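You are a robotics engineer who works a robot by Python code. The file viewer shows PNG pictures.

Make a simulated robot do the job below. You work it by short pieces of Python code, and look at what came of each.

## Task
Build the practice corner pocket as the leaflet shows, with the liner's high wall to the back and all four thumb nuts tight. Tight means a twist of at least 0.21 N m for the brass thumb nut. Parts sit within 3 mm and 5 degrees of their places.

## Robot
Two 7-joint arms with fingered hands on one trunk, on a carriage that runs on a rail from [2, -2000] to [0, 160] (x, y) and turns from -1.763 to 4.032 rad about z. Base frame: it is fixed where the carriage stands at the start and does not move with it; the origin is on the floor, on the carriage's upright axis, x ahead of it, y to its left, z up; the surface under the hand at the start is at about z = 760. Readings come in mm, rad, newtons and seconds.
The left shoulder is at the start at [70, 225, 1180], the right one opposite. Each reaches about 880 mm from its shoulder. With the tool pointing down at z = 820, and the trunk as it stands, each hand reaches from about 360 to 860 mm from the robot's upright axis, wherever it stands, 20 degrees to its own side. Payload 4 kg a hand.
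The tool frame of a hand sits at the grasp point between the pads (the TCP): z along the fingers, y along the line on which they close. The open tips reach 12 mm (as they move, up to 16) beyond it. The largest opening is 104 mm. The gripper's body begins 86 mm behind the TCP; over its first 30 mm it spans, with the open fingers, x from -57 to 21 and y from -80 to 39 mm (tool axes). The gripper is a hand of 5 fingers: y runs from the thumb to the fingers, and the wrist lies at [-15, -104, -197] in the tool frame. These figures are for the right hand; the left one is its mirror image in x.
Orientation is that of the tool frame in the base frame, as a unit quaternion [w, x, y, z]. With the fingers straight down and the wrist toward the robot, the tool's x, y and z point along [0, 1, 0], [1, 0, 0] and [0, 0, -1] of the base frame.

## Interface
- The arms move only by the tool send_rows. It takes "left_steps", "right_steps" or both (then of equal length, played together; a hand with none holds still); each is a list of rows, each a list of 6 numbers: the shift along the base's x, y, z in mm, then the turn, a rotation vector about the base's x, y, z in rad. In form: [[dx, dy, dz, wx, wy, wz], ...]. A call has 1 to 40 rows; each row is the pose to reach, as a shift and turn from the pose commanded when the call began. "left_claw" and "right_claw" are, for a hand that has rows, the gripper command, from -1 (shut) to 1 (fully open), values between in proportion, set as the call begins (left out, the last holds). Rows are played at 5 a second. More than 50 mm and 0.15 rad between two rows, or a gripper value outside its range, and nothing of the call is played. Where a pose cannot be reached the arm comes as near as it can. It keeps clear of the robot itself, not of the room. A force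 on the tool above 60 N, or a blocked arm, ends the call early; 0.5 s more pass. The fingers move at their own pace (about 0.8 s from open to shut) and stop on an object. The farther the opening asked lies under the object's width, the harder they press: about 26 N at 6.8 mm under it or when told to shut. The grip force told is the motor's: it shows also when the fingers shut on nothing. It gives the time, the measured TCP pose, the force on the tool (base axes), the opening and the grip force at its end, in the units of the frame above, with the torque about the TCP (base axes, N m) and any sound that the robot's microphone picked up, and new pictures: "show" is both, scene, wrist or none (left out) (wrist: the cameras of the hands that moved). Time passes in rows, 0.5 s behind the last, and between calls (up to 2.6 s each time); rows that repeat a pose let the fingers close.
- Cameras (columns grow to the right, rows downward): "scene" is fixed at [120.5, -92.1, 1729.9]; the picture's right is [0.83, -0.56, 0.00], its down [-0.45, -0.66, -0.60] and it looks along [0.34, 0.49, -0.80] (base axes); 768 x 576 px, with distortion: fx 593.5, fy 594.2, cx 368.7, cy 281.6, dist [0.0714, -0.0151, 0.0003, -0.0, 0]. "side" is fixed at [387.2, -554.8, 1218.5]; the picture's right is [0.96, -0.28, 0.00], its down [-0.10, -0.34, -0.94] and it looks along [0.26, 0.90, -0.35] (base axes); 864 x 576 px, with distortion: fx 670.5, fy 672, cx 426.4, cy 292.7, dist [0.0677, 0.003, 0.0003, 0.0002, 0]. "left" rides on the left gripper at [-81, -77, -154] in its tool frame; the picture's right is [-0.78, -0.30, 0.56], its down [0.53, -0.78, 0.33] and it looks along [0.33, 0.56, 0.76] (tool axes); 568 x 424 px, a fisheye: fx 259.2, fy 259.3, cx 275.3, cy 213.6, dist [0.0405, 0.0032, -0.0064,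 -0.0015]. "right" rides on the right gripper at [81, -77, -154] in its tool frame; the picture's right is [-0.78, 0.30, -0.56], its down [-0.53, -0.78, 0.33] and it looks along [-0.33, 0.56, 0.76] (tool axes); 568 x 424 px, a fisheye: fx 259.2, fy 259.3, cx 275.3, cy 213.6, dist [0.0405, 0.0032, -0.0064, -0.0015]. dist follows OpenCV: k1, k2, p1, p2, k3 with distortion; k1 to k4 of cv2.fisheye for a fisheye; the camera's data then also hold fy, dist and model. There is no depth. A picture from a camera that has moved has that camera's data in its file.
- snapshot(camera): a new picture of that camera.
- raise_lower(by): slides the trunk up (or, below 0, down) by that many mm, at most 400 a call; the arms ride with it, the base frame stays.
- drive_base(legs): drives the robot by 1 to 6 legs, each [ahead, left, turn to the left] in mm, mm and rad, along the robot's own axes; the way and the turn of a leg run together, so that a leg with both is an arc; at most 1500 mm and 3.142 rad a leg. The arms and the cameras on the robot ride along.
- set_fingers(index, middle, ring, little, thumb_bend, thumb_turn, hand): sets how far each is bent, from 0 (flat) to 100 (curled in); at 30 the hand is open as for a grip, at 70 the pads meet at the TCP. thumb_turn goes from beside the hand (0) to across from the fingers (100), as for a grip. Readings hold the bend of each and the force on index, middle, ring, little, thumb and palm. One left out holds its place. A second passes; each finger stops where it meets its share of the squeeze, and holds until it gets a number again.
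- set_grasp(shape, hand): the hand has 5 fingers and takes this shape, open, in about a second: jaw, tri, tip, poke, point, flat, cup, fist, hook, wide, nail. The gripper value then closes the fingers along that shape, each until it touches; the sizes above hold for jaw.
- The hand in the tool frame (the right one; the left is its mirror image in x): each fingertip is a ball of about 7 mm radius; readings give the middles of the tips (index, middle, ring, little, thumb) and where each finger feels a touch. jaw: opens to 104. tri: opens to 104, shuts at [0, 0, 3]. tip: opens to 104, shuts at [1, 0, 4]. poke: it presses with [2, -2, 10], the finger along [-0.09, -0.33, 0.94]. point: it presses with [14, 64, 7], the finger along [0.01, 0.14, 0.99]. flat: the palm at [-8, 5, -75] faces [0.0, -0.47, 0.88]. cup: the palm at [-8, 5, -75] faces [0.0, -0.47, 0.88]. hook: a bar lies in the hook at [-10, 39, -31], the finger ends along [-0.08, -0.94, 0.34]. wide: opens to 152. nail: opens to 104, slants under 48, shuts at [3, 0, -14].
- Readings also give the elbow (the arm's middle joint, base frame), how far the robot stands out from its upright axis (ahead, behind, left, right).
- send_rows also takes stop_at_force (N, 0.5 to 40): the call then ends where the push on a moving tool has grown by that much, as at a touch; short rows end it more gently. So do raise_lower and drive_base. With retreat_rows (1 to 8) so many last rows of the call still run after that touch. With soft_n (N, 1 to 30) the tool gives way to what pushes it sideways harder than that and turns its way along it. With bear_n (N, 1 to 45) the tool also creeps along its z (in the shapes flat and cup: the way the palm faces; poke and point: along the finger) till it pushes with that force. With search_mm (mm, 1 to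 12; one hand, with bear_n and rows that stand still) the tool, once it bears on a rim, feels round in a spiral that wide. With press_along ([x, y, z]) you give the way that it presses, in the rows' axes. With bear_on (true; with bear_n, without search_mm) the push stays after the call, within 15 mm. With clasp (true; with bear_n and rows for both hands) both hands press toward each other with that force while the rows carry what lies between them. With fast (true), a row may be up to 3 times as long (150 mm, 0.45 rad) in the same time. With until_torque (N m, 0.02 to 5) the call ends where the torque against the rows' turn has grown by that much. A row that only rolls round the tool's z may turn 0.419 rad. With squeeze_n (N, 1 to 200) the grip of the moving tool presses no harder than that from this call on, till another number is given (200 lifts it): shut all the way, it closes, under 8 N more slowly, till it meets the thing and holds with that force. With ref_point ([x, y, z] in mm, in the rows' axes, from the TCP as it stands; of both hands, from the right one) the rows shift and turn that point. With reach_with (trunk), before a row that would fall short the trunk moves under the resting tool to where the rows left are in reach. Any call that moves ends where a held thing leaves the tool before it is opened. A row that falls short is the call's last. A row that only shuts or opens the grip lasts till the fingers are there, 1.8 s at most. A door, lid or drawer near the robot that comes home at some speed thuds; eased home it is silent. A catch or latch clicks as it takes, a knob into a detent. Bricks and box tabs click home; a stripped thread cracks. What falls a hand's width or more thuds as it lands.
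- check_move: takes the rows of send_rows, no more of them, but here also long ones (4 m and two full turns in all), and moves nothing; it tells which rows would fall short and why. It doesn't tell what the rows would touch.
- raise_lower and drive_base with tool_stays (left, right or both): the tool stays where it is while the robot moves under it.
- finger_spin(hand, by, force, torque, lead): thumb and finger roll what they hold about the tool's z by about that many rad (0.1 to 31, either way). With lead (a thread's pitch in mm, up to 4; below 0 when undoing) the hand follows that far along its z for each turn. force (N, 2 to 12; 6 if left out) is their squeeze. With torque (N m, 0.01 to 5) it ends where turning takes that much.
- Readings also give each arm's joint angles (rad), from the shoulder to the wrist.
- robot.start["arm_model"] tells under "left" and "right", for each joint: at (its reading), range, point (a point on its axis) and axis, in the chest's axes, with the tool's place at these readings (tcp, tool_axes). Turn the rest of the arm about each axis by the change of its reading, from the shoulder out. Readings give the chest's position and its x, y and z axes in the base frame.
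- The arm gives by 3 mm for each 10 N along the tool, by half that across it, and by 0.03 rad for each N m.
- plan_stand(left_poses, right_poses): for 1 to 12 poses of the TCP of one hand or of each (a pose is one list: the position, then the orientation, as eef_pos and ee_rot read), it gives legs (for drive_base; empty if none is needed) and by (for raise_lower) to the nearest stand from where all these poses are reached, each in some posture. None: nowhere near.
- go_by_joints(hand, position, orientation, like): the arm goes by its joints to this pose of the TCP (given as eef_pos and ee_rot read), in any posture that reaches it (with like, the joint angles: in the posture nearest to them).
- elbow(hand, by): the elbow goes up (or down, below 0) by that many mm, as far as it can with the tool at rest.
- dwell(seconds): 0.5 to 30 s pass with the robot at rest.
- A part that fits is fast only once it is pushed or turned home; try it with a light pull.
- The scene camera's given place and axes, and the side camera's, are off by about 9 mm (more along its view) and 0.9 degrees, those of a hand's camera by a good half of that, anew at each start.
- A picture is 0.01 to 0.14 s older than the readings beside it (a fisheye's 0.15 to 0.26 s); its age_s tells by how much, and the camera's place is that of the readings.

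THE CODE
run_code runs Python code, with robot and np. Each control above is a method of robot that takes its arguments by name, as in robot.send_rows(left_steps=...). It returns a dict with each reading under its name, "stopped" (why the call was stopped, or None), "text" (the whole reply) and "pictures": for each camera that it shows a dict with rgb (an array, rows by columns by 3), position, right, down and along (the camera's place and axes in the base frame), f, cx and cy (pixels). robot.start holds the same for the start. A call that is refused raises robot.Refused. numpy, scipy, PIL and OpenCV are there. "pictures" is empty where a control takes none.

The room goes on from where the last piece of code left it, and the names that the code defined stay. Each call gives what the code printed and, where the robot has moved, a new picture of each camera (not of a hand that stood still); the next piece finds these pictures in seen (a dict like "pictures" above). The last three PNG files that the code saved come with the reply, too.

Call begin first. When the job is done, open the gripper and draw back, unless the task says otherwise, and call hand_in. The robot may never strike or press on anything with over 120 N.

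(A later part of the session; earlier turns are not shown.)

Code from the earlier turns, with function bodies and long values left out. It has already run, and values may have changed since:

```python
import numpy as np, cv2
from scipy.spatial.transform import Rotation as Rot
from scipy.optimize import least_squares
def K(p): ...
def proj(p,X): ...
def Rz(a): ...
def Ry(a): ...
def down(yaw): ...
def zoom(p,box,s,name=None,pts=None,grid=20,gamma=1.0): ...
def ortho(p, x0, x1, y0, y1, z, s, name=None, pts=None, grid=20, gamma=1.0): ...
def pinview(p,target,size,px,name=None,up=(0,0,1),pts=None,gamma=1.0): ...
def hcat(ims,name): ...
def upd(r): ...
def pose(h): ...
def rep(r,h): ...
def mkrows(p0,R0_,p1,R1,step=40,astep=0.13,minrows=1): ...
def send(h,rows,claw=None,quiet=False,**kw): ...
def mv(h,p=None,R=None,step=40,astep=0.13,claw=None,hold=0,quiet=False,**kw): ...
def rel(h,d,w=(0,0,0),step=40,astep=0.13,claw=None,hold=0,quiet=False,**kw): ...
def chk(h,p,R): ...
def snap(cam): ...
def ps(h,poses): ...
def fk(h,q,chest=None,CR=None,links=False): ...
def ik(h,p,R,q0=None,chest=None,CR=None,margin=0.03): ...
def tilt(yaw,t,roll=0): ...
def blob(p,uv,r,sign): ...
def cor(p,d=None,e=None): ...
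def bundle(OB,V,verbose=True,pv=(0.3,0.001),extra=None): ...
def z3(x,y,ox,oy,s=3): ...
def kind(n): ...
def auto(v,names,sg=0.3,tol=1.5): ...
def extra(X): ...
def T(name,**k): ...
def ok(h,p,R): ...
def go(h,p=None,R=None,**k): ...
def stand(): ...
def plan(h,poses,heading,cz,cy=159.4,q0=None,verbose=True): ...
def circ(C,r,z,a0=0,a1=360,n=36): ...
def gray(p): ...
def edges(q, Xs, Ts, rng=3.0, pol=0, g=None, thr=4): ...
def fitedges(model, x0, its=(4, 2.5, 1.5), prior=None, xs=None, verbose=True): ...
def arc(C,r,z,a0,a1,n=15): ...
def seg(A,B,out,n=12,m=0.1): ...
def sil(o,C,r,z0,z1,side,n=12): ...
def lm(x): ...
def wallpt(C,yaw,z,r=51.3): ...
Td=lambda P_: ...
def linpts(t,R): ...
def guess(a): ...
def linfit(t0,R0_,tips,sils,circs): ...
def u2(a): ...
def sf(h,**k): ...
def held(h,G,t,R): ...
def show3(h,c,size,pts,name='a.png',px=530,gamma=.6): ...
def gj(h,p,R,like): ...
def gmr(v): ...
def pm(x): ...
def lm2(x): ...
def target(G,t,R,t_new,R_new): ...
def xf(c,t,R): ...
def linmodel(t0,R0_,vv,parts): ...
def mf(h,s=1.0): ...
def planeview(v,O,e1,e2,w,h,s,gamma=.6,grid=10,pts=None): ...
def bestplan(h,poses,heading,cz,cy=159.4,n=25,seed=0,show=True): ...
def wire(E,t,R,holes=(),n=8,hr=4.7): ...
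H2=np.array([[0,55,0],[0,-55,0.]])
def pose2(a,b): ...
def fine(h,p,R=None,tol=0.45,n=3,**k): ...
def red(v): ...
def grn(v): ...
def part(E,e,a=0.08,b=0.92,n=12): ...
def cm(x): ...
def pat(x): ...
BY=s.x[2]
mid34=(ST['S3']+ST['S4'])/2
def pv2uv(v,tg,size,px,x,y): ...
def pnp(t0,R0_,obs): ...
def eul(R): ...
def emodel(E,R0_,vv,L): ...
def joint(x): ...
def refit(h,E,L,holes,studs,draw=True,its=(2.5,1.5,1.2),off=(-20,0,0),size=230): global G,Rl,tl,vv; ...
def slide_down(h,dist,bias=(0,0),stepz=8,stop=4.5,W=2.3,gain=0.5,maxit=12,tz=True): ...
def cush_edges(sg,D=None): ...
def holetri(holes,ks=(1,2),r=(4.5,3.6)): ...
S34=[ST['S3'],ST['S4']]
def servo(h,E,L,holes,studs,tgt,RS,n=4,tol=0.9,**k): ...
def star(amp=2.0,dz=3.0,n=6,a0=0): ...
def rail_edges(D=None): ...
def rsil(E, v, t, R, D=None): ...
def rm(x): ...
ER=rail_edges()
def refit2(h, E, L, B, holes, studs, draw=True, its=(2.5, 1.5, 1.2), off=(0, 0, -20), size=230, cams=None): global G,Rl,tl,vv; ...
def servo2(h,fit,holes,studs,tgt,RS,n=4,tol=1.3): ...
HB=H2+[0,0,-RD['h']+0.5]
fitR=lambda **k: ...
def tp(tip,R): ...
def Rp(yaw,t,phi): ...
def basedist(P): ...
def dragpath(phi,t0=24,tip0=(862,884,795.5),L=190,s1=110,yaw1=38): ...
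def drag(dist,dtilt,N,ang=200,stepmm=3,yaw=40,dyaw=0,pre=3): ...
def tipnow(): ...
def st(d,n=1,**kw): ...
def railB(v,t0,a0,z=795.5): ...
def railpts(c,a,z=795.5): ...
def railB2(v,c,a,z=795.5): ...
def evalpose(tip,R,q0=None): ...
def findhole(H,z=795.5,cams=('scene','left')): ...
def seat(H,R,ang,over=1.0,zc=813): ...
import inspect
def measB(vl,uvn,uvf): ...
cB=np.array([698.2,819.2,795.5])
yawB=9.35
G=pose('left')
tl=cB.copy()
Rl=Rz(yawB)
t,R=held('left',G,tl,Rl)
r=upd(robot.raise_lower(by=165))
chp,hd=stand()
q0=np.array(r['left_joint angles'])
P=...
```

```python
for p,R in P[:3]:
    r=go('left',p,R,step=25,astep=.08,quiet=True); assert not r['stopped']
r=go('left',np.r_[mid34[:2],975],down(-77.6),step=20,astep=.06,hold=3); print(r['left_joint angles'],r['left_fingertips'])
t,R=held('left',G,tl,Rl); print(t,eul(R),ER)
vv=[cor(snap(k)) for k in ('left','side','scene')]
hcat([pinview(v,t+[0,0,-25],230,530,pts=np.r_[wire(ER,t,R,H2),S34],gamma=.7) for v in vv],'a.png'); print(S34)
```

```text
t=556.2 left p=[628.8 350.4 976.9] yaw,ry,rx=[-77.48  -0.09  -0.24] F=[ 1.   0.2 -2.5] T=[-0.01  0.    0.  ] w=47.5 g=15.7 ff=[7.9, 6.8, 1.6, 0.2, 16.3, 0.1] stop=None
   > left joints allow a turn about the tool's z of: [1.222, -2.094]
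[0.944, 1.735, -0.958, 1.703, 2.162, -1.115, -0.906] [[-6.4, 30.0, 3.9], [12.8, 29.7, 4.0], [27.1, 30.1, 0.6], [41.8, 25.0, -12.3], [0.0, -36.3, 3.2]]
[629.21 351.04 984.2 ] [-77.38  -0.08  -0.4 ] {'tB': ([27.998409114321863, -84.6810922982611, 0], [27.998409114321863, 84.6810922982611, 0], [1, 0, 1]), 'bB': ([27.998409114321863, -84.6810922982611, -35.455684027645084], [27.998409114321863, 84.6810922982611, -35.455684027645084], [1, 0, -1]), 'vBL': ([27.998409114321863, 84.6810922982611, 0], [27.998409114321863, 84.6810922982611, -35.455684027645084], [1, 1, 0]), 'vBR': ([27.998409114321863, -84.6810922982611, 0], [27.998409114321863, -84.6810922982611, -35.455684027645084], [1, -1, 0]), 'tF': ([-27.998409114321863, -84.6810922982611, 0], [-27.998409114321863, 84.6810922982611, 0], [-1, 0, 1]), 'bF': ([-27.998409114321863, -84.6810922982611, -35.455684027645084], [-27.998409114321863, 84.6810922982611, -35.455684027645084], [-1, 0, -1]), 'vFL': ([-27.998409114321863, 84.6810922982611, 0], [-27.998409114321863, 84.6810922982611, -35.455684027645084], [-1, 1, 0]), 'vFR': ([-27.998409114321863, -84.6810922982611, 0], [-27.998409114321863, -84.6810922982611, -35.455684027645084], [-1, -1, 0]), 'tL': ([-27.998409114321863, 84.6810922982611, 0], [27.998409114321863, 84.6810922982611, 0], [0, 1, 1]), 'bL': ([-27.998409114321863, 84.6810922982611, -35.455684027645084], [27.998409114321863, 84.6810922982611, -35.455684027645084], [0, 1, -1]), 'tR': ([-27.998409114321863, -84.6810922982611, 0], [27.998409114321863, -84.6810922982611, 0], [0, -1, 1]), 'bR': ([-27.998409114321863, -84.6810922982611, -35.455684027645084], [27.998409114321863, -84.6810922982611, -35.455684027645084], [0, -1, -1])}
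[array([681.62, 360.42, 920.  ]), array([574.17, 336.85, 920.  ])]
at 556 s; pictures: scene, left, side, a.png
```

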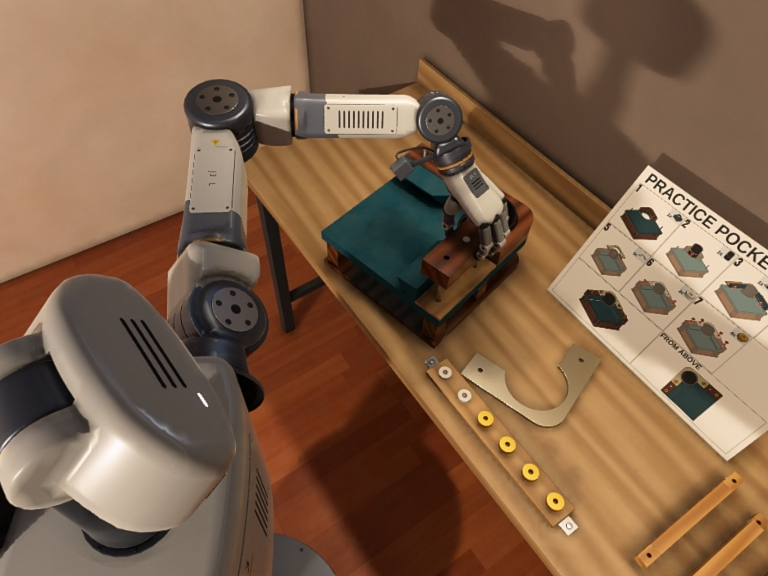

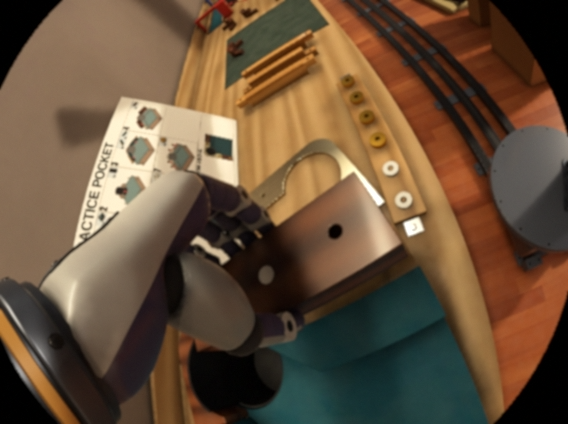

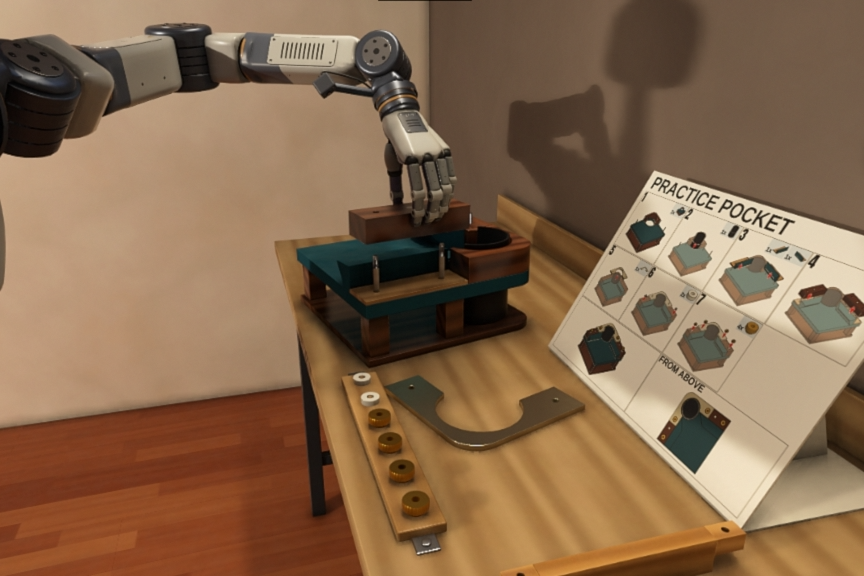

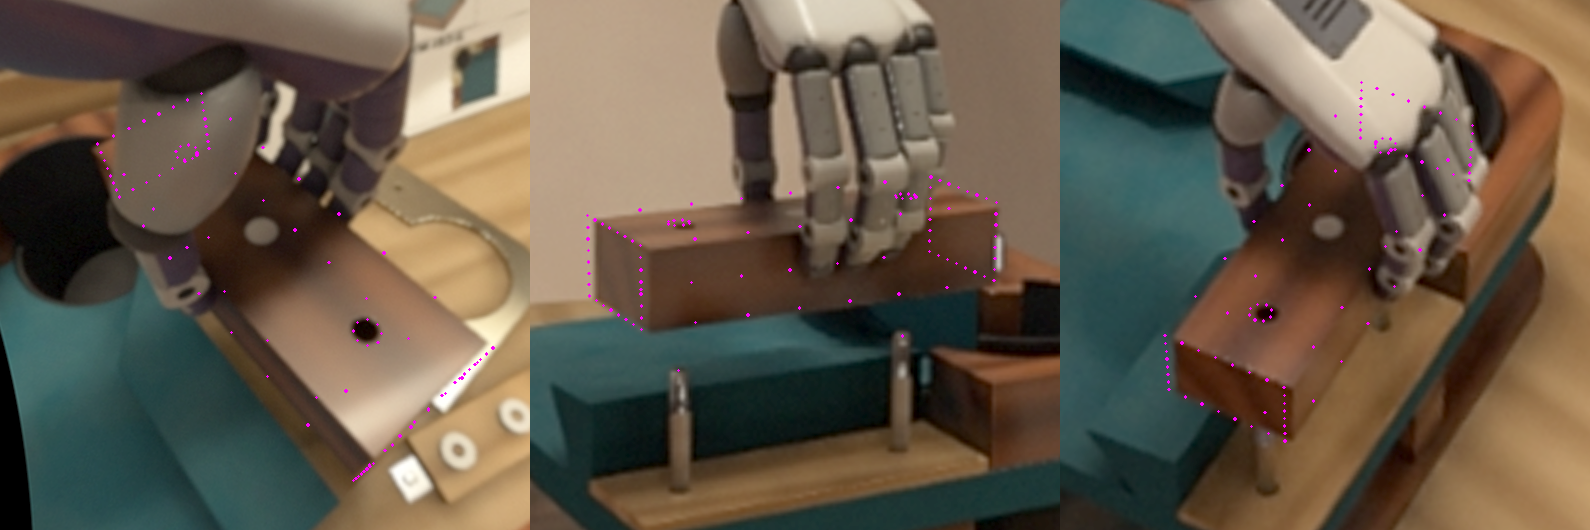

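```python
def boxE(w,lR,lL,h):
    return {'tB':([w,-lR,0],[w,lL,0],[1,0,1]),'bB':([w,-lR,-h],[w,lL,-h],[1,0,-1]),'vBL':([w,lL,0],[w,lL,-h],[1,1,0]),'vBR':([w,-lR,0],[w,-lR,-h],[1,-1,0]),
            'tF':([-w,-lR,0],[-w,lL,0],[-1,0,1]),'bF':([-w,-lR,-h],[-w,lL,-h],[-1,0,-1]),'vFL':([-w,lL,0],[-w,lL,-h],[-1,1,0]),'vFR':([-w,-lR,0],[-w,-lR,-h],[-1,-1,0]),
            'tL':([-w,lL,0],[w,lL,0],[0,1,1]),'bL':([-w,lL,-h],[w,lL,-h],[0,1,-1]),'tR':([-w,-lR,0],[w,-lR,0],[0,-1,1]),'bR':([-w,-lR,-h],[w,-lR,-h],[0,-1,-1])}
hcat([pinview(v,t+[0,0,-18],200,790,gamma=.55) for v in vv[1:]],'b.png')
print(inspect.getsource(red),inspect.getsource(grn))
```

```text
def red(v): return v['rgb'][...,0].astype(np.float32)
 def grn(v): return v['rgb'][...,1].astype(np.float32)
at 556 s; pictures: b.png
```

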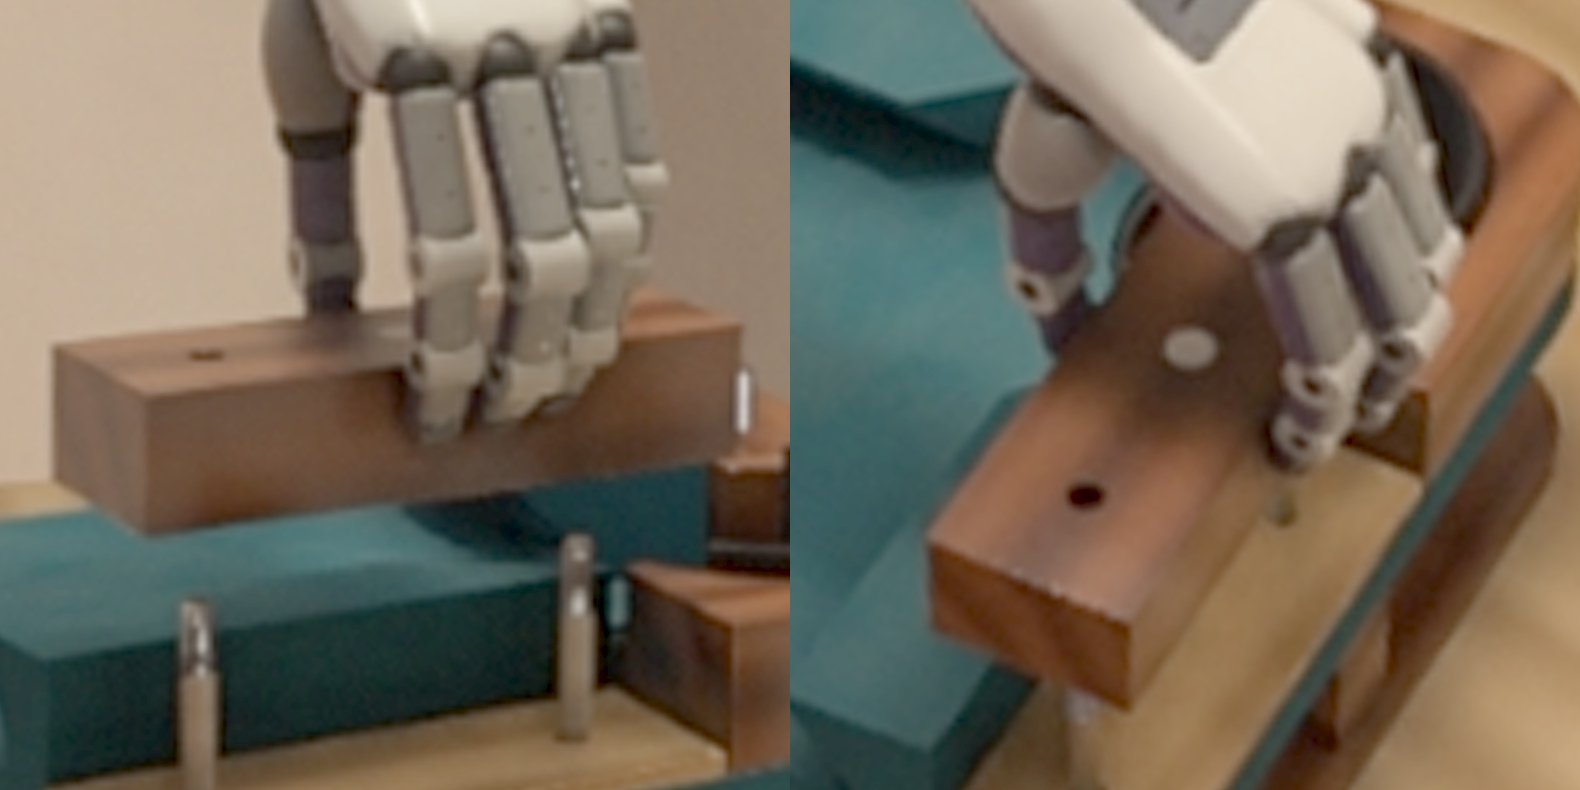

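```python
LR2=[(1,'vFR',.1,.9,1,grn),(1,'tF',.02,.3,1,grn),(1,'bB',.05,.8,-1,red),(1,'vBL',.05,.33,1,grn),(1,'bR',.03,.3,1,grn),(1,'tL',.4,.95,1,grn),
     (2,'vFR',.1,.9,-1,red),(2,'tF',.03,.3,-1,red),(2,'bR',.05,.45,-1,red),(2,'vBR',.1,.9,1,grn)]
BR2=[(0,[0,-55,0],4.7,-1),(0,[0,0,.5],7,1),(2,[0,-55,0],4.7,-1),(2,[0,0,.5],7,1),(1,[0,-55,0],4.7,-1)]
t,R=held('left',G,tl,Rl)
Ef=lambda x:boxE(x[6],x[7],x[8],x[9])
model=emodel(Ef,R,vv,LR2); x=np.r_[t,0,0,0,28,83.5,84.7,35.3]; x0=x.copy()
for rng in (3,2,1.3):
    M=[edges(c[0],(c[1],c[2]),c[3],rng,c[4],c[5]) for c in model(x)]
    Rr=Rot.from_rotvec(x[3:6]).as_matrix()@R; Bm=[]
    for k,P_,rad,sg in BR2:
        w=Rr@np.array(P_,float)+x[:3]; uv=proj(vv[k],w)[0]; Bm.append((k,np.array(P_,float),blob(vv[k],uv,rad*vv[k]['f']/np.linalg.norm(w-vv[k]['position'])+1.3,sg)))
    def f(x):
        o=[((proj(c[0],c[1])-m[0])*m[1]).sum(1)[m[2]]*.6 for c,m in zip(model(x),M)]
        Rr=Rot.from_rotvec(x[3:6]).as_matrix()@R
        o+=[(proj(vv[k],Rr@P_+x[:3])[0]-b)*(2 if k else .5) for k,P_,b in Bm]; o.append((x-x0)/np.array([3,3,3,.05,.05,.05,1,3,3,1])*.3)
        return np.concatenate(o)
    s=least_squares(f,x,loss='soft_l1',f_scale=.6,x_scale='jac'); x=s.x
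print(x,np.degrees(x[3:6]),np.median(np.abs(s.fun)),[int(m[2].sum()) for m in M])
print([(k,(proj(vv[k],Rot.from_rotvec(x[3:6]).as_matrix()@R@P_+x[:3])[0]-b).round(1).tolist()) for k,P_,b in Bm])
```

```text
[631.16 351.15 981.82   0.     0.01   0.02  28.2   84.36  83.97  35.3 ] [0.26 0.68 1.25] 0.12818573123320956 [12, 12, 7, 12, 12, 9, 6, 12, 11, 12]
[(0, [-1.4, -0.5]), (0, [-0.5, -0.9]), (2, [-0.1, -0.1]), (2, [-0.1, -0.0]), (1, [-0.0, 0.2])]
at 556 s; pictures: none, as the robot has not moved
```

```python
tl=x[:3]; Rl=Rot.from_rotvec(x[3:6]).as_matrix()@R; G=pose('left')
ER2=boxE(28.1,84.2,84.2,35.3)
BR2b=[(2,[0,-55,0],4.7,-1),(2,[0,0,.5],7,1),(1,[0,-55,0],4.7,-1)]
fitR2=lambda **k:refit2('left',ER2,LR2,BR2b,HB,S34,**k)
e=servo2('left',fitR2,HB,S34,np.r_[mid34[:2]+[-.6,-.6],920+35+4],Rz(BY-90),n=5,tol=1.3); print(e)
```

```text
blobs [(2, [0.0, -0.1]), (2, [-0.1, 0.2]), (1, [-0.1, 0.5])] med 0.10
moved in grip [-0.05  1.49  0.22] [0.24 0.48 0.05] eul [-77.81   0.44  -0.52] holes - studs [[-1.7, -1.1, 2.8], [-1.7, -0.8, 3.8]]
blobs [(2, [-0.0, -0.0]), (2, [-0.1, 0.2]), (1, [0.0, 0.4])] med 0.10
moved in grip [-0.23 -0.5   0.17] [-0.03  0.33  0.19] eul [-77.38  -0.06  -0.23] holes - studs [[-0.3, 0.1, 3.1], [-0.2, -0.3, 3.5]]
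[-0.28 -0.09]
at 558 s; pictures: scene, left, side, a.png
```

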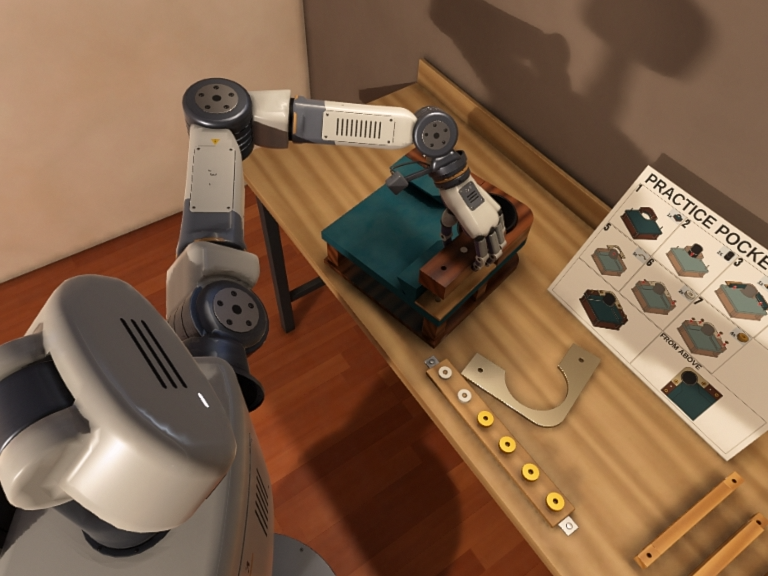

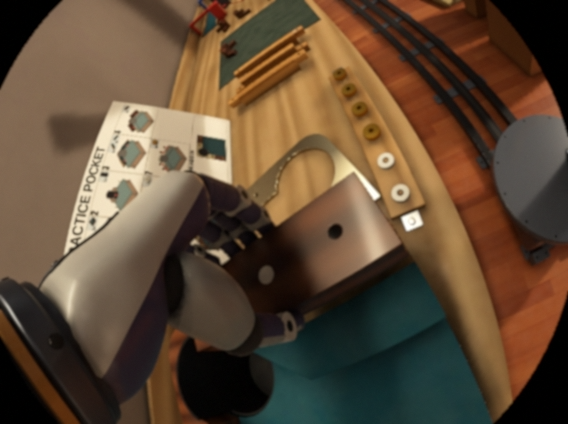

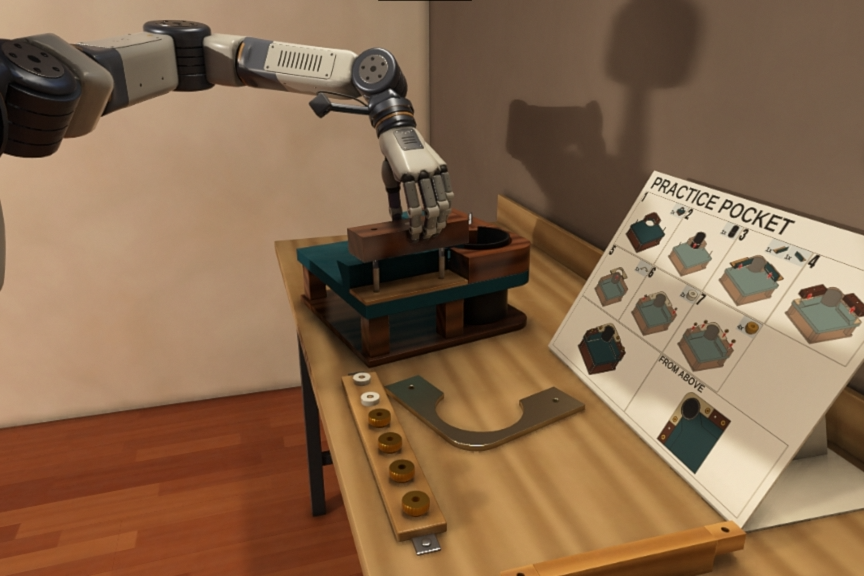

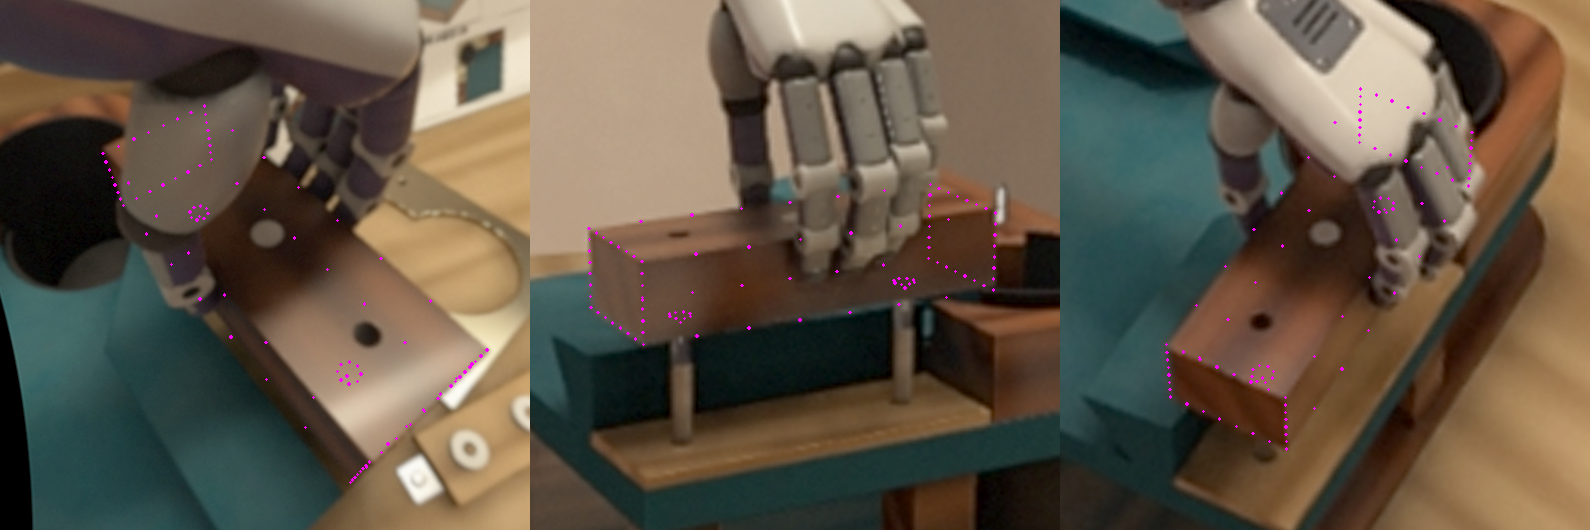

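```python
r=rel('left',[0,-0.4,-11],step=1.5,stop_at_force=3); F=mf('left',0.6)
if F[2]<-1.2:
    d=slide_down('left',20,stepz=6,W=2.4); print(d)
print(pose('left')[0])
vv=show3('left',np.r_[mid34[:2],910],210,None)
```

```text
t=559.9 left p=[625.8 346.  942.6] yaw,ry,rx=[-78.99  -0.71   1.43] F=[-0.1  1.6 -2.9] T=[0.03 0.01 0.  ] w=47.7 g=16.3 ff=[7.6, 6.6, 1.3, 0.0, 16.7, 0.0] stop=None
   > left joints allow a turn about the tool's z of: [2.443, -2.269]
  mean F [-0.59, 0.39, -2.12] T [0.0, 0.03, 0.04] p [625.8, 346.1, 942.6]
  mean F [-0.12, 0.43, -2.42] T [0.01, 0.05, -0.03] p [625.8, 346.1, 942.6]
  mean F [0.3, 1.38, -2.13] T [0.02, 0.02, -0.03] p [624.4, 344.7, 936.4]
  mean F [0.11, 0.17, -2.32] T [0.03, -0.02, -0.02] p [624.4, 347.0, 931.9]
  mean F [0.03, 0.37, -2.44] T [0.0, -0.02, 0.0] p [625.1, 347.8, 925.3]
  mean F [0.4, 0.24, -2.28] T [-0.01, -0.02, -0.02] p [624.9, 346.3, 922.7]
19.899999999999977
[624.9 346.3 922.7]
at 568 s; pictures: scene, left, side, a.png
```

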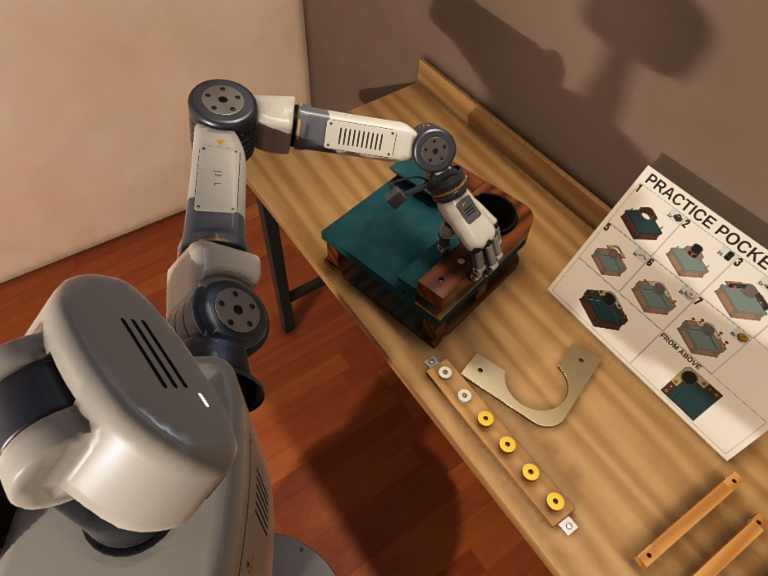

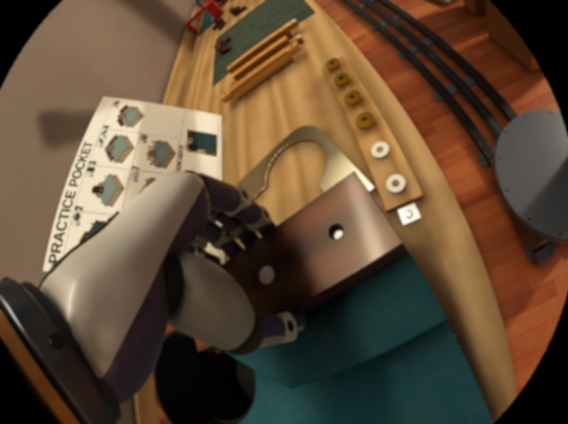

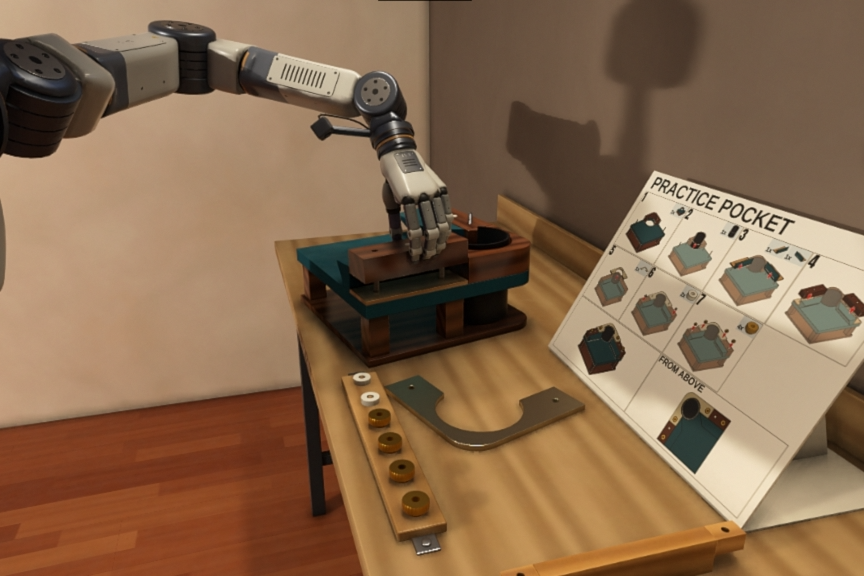

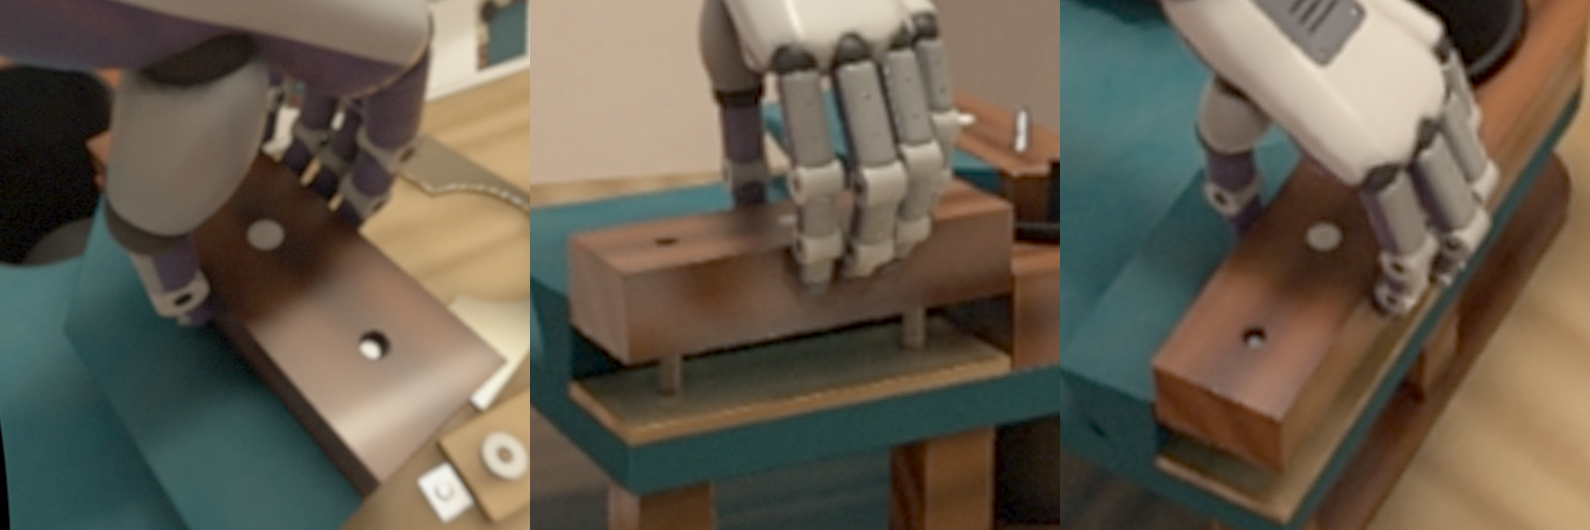

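```python
d=slide_down('left',10,stepz=5,W=2.4); print(d,pose('left')[0])
r=send('left',[[0,0,1.0,0,0,0]]*3,claw=-0.6,squeeze_n=4)
r=send('left',[[0,0,0,0,0,0]]*4,claw=-0.6,squeeze_n=1.5)
r=send('left',[[0,0,0,0,0,0]]*4,claw=0.3)
r=rel('left',[0,0,60],step=15,hold=3,squeeze_n=200)
vv=show3('left',np.r_[mid34[:2],900],210,None)
```

```text
mean F [0.05, 0.44, -2.67] T [-0.02, -0.02, -0.01] p [625.0, 346.3, 922.8]
  mean F [-0.69, -0.06, -1.92] T [-0.02, 0.02, -0.01] p [625.8, 347.1, 918.5]
  mean F [0.14, 0.52, 0.29] T [0.09, -0.01, -0.03] p [624.8, 345.2, 913.8]
  mean F [0.17, 0.34, 2.35] T [0.17, 0.06, 0.04] p [624.7, 345.2, 913.6]
   stop None
9.100000000000023 [624.7 345.2 913.6]
t=574.7 left p=[624.4 345.9 913.3] yaw,ry,rx=[-78.99  -0.7    1.31] F=[ 0.9 -1.6 -0.1] T=[0.07 0.05 0.03] w=49.9 g=3.9 ff=[2.4, 3.4, 0.8, 0.0, 8.2, 0.0] stop=None
   > left joints allow a turn about the tool's z of: [2.443, -0.524]
t=575.8 left p=[624.8 345.7 913. ] yaw,ry,rx=[-79.1   -0.7    1.32] F=[ 1.5 -1.2 -0.3] T=[ 0.1  -0.02 -0.04] w=50.4 g=1.8 ff=[1.8, 1.9, 0.4, 0.0, 4.9, 0.0] stop=None
   > left joints allow a turn about the tool's z of: [2.443, -0.524]
t=577.5 left p=[624.6 346.  913.1] yaw,ry,rx=[-78.99  -0.71   1.43] F=[0.3 0.8 0.4] T=[-0.01 -0.02 -0.01] w=66.3 g=0.0 ff=[0.0, 0.0, 0.1, 0.0, 0.3, 0.0] stop=None
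   > left joints allow a turn about the tool's z of: [2.443, -0.524]
t=579.0 left p=[624.9 346.3 972.2] yaw,ry,rx=[-79.1   -0.7    1.32] F=[-0.2 -0.2  0. ] T=[ 0.    0.03 -0.02] w=66.3 g=0.1 ff=[0.1, 0.0, 0.1, 0.0, 0.0, 0.0] stop=None
   > left joints allow a turn about the tool's z of: [1.222, -2.269]
at 579 s; pictures: scene, left, side, a.png
```

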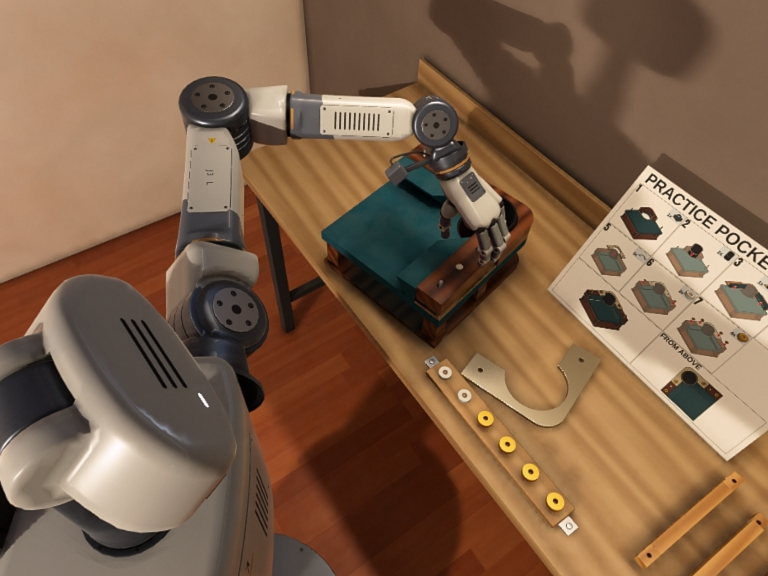

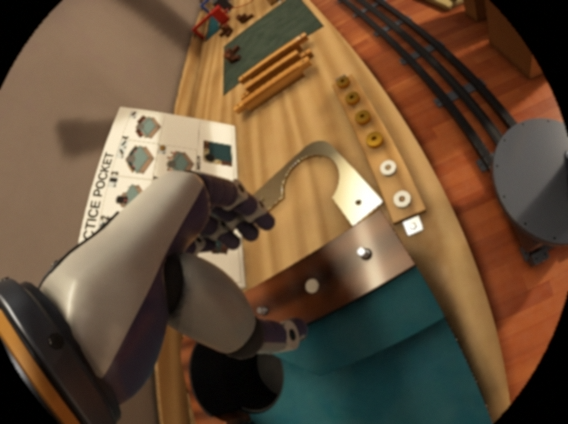

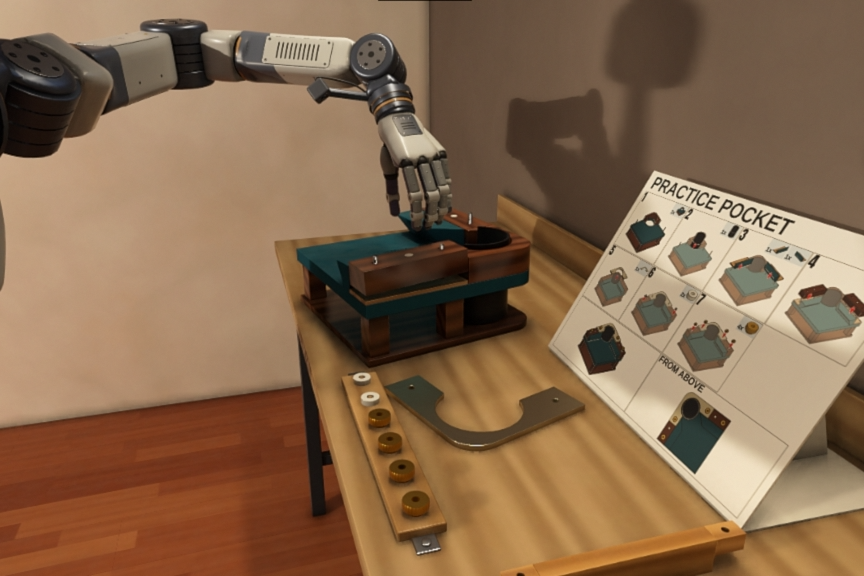

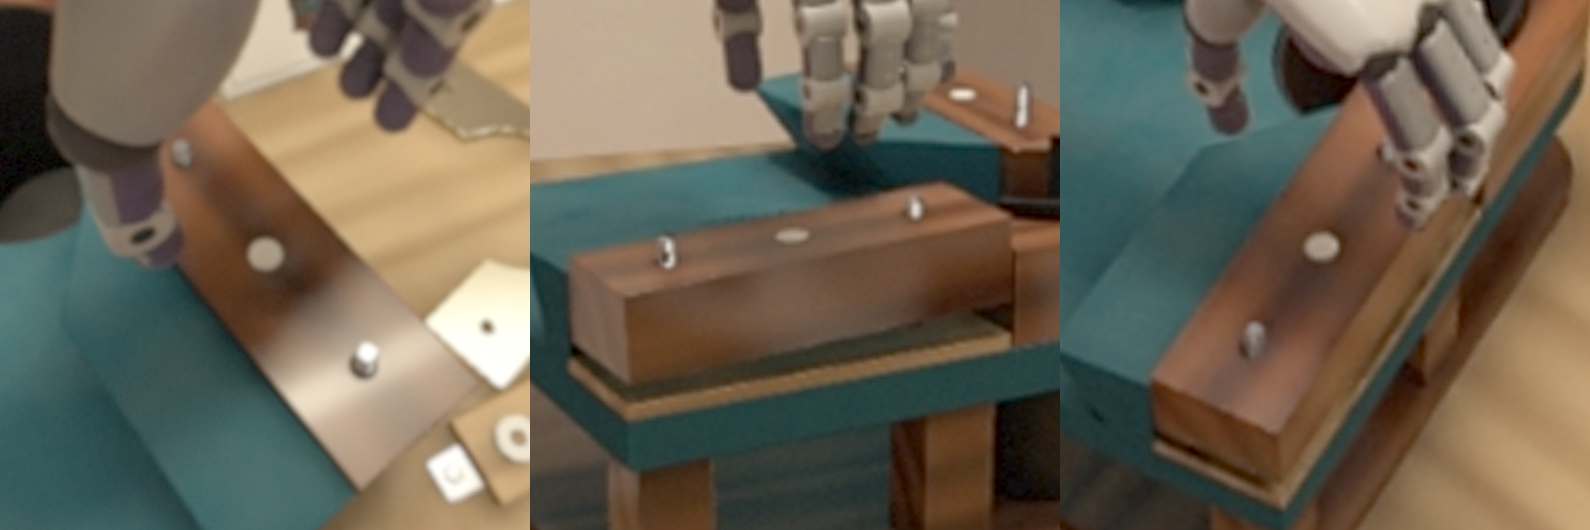

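```python
r=upd(robot.set_grasp(shape='poke',hand='left')); r=upd(robot.dwell(seconds=0.5)); print(r['left_fingertips'])
TIP=np.array(r['left_fingertips'][0])
pt=np.r_[mid34[:2]+72*np.array(u2(BY)[:2]),940]
p,R=tp(pt,down(-77.6)); r=go('left',p,R,step=15,hold=2); print(tipnow())
r=rel('left',[0,0,-32],step=2,stop_at_force=4); print(tipnow(),r.get('left_touch'))
vv=show3('left',np.r_[mid34[:2],900],210,None)
```

```text
[[-1.7, 1.0, 2.4], [9.1, -4.0, -47.5], [25.1, -7.5, -55.5], [36.9, -7.3, -62.0], [-6.1, -3.2, -40.4]]
t=583.0 left p=[699.  364.9 943.4] yaw,ry,rx=[-77.71   0.1    0.13] F=[-0.4 -0.2 -0.2] T=[ 0.   -0.01 -0.02] w=0.0 g=0.1 ff=[0.1, 0.0, 0.0, 0.0, 0.0, 0.0] stop=None
   > left joints allow a turn about the tool's z of: [1.92, -3.84]
[697.56 363.57 940.99]
t=586.4 left p=[700.  365.5 912.7] yaw,ry,rx=[-77.6   -0.02   0.23] F=[ 0.6 -0.6  3.2] T=[-0.05  0.03  0.01] w=0.0 g=0.1 ff=[3.6, 0.0, 0.0, 0.0, 0.1, 0.0] stop=None
   > left joints allow a turn about the tool's z of: [1.92, -3.84]
[698.55 365.18 909.19] [[-4.4, 4.4, 10.4], None, None, None, None]
at 586 s; pictures: scene, left, side, a.png
```

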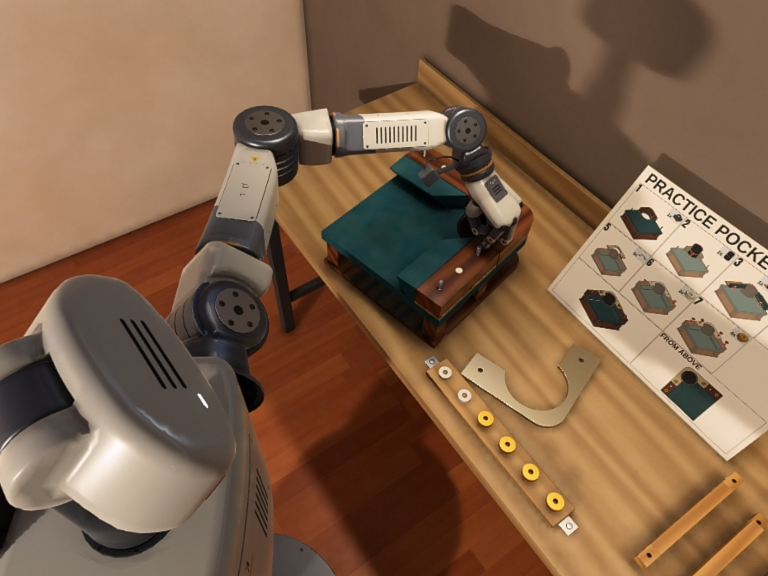

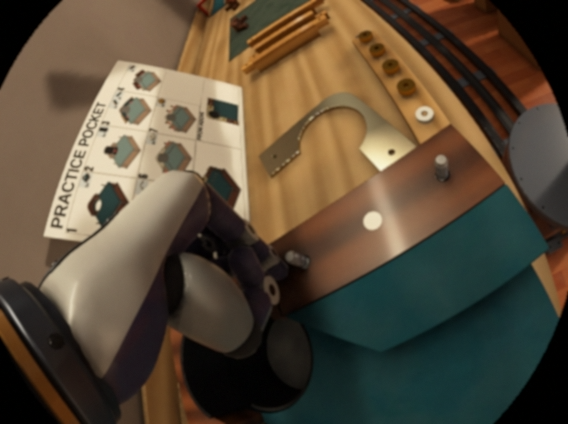

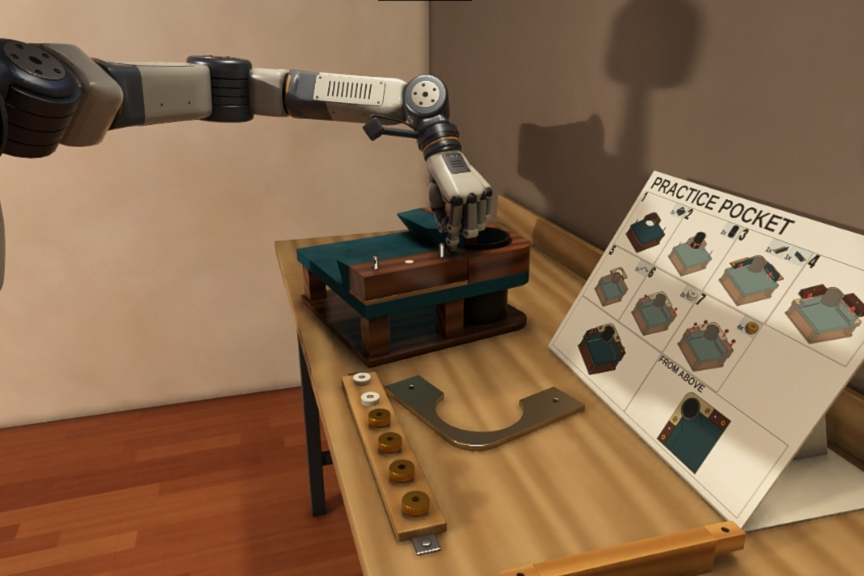

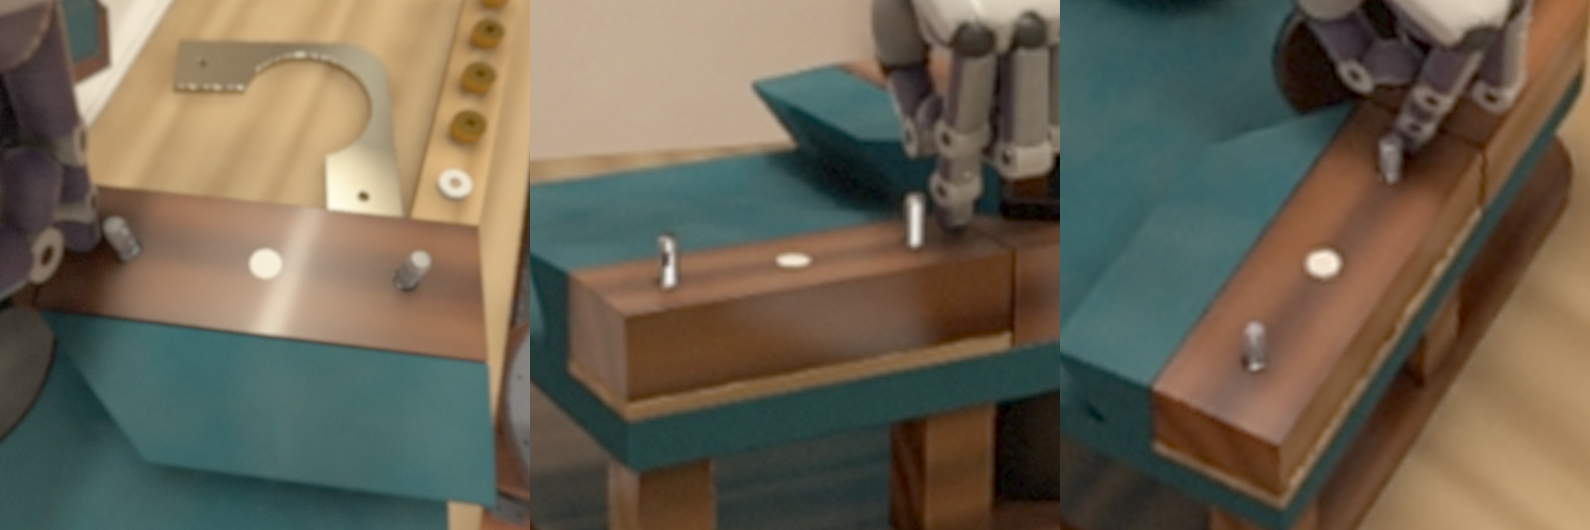

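```python
r=rel('left',[0,0,25],step=8,quiet=True); r=rel('left',[-20,0,90],step=25,hold=2)
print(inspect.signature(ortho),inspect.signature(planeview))
vs=cor(snap('scene')); vd=cor(snap('side')); vl=cor(snap('left'))
def topview(v,c,z,size,px,gamma=.7,pts=None,grid=20):
    g=(np.arange(px)-(px-1)/2)*size/px; Yg,Xg=np.meshgrid(-g,-g)   # up = +x, left = +y
    Pw=np.stack([Xg+c[0],Yg+c[1],np.full_like(Xg,z)],-1).reshape(-1,3); uv=proj(v,Pw).reshape(px,px,2).astype(np.float32)
    im=cv2.remap(v['rgb'],uv[...,0],uv[...,1],cv2.INTER_CUBIC); im=(255*(im/255.)**gamma).astype(np.uint8).copy()
    f=lambda p:(int(round((px-1)/2-(p[1]-c[1])*px/size)),int(round((px-1)/2-(p[0]-c[0])*px/size)))
    if grid:
        for a in np.arange(np.ceil((c[0]-size/2)/grid)*grid,c[0]+size/2,grid):
            cv2.putText(im,'%d'%a,(2,f((a,c[1]))[1]+4),0,.38,(255,255,0),1)
            for b in np.arange(np.ceil((c[1]-size/2)/grid)*grid,c[1]+size/2,grid): cv2.circle(im,f((a,b)),1,(0,255,255),-1)
        for b in np.arange(np.ceil((c[1]-size/2)/grid)*grid,c[1]+size/2,grid): cv2.putText(im,'%d'%b,(f((c[0],b))[0]-12,12),0,.38,(255,255,0),1)
    for p in ([] if pts is None else pts): cv2.circle(im,f(p),1,(255,0,255),-1)
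    return im
hcat([topview(v,(672,140),767.5,290,790) for v in (vs,vd)],'a.png')
hcat([topview(vl,(672,140),767.5,290,790),topview(vs,(755,440),901,290,790)],'b.png')
```

```text
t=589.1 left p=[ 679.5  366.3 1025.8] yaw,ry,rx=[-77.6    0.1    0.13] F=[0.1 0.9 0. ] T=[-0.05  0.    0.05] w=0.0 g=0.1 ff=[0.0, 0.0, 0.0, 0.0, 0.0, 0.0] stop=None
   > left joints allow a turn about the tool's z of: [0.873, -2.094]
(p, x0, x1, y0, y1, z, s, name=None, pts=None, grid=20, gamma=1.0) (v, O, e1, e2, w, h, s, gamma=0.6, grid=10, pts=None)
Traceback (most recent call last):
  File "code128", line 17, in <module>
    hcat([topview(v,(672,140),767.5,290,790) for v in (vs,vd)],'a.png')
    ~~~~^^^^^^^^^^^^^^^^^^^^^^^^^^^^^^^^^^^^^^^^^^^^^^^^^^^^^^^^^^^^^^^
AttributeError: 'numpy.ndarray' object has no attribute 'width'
at 589 s; pictures: scene, left, side
```

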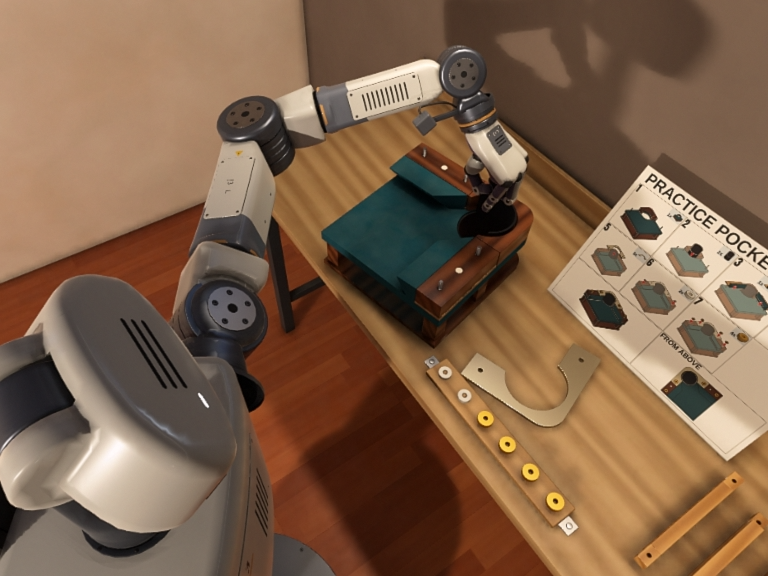

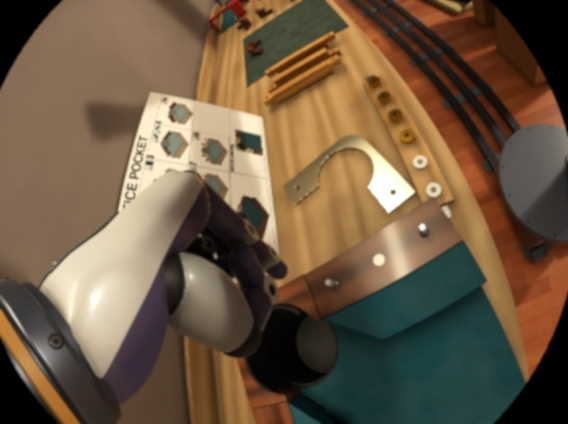

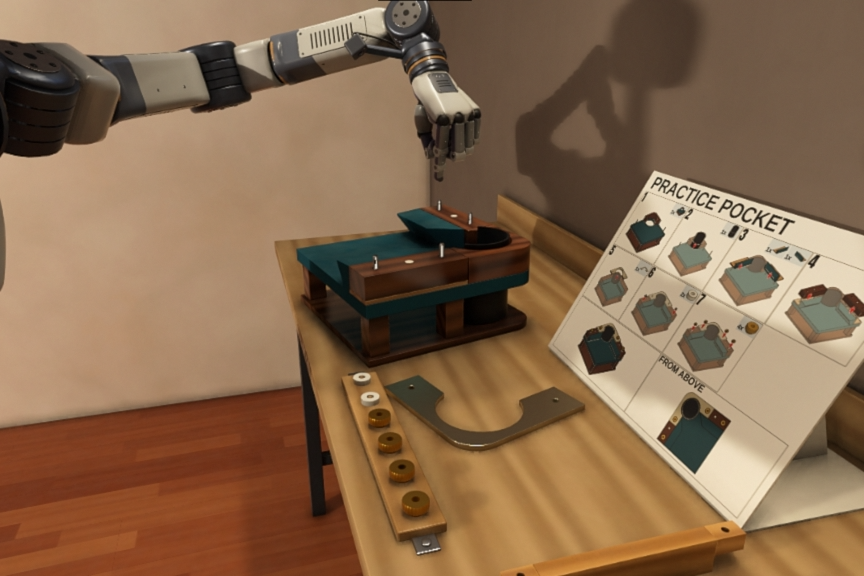

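```python
from PIL import Image
def hs_(ims,name): Image.fromarray(np.hstack(ims)).save(name)
hs_([topview(v,(672,140),767.5,290,790) for v in (vs,vd)],'a.png')
hs_([topview(vl,(672,140),767.5,290,790),topview(vs,(755,440),901,290,790)],'b.png')
```

```text
at 589 s; pictures: a.png, b.png
```

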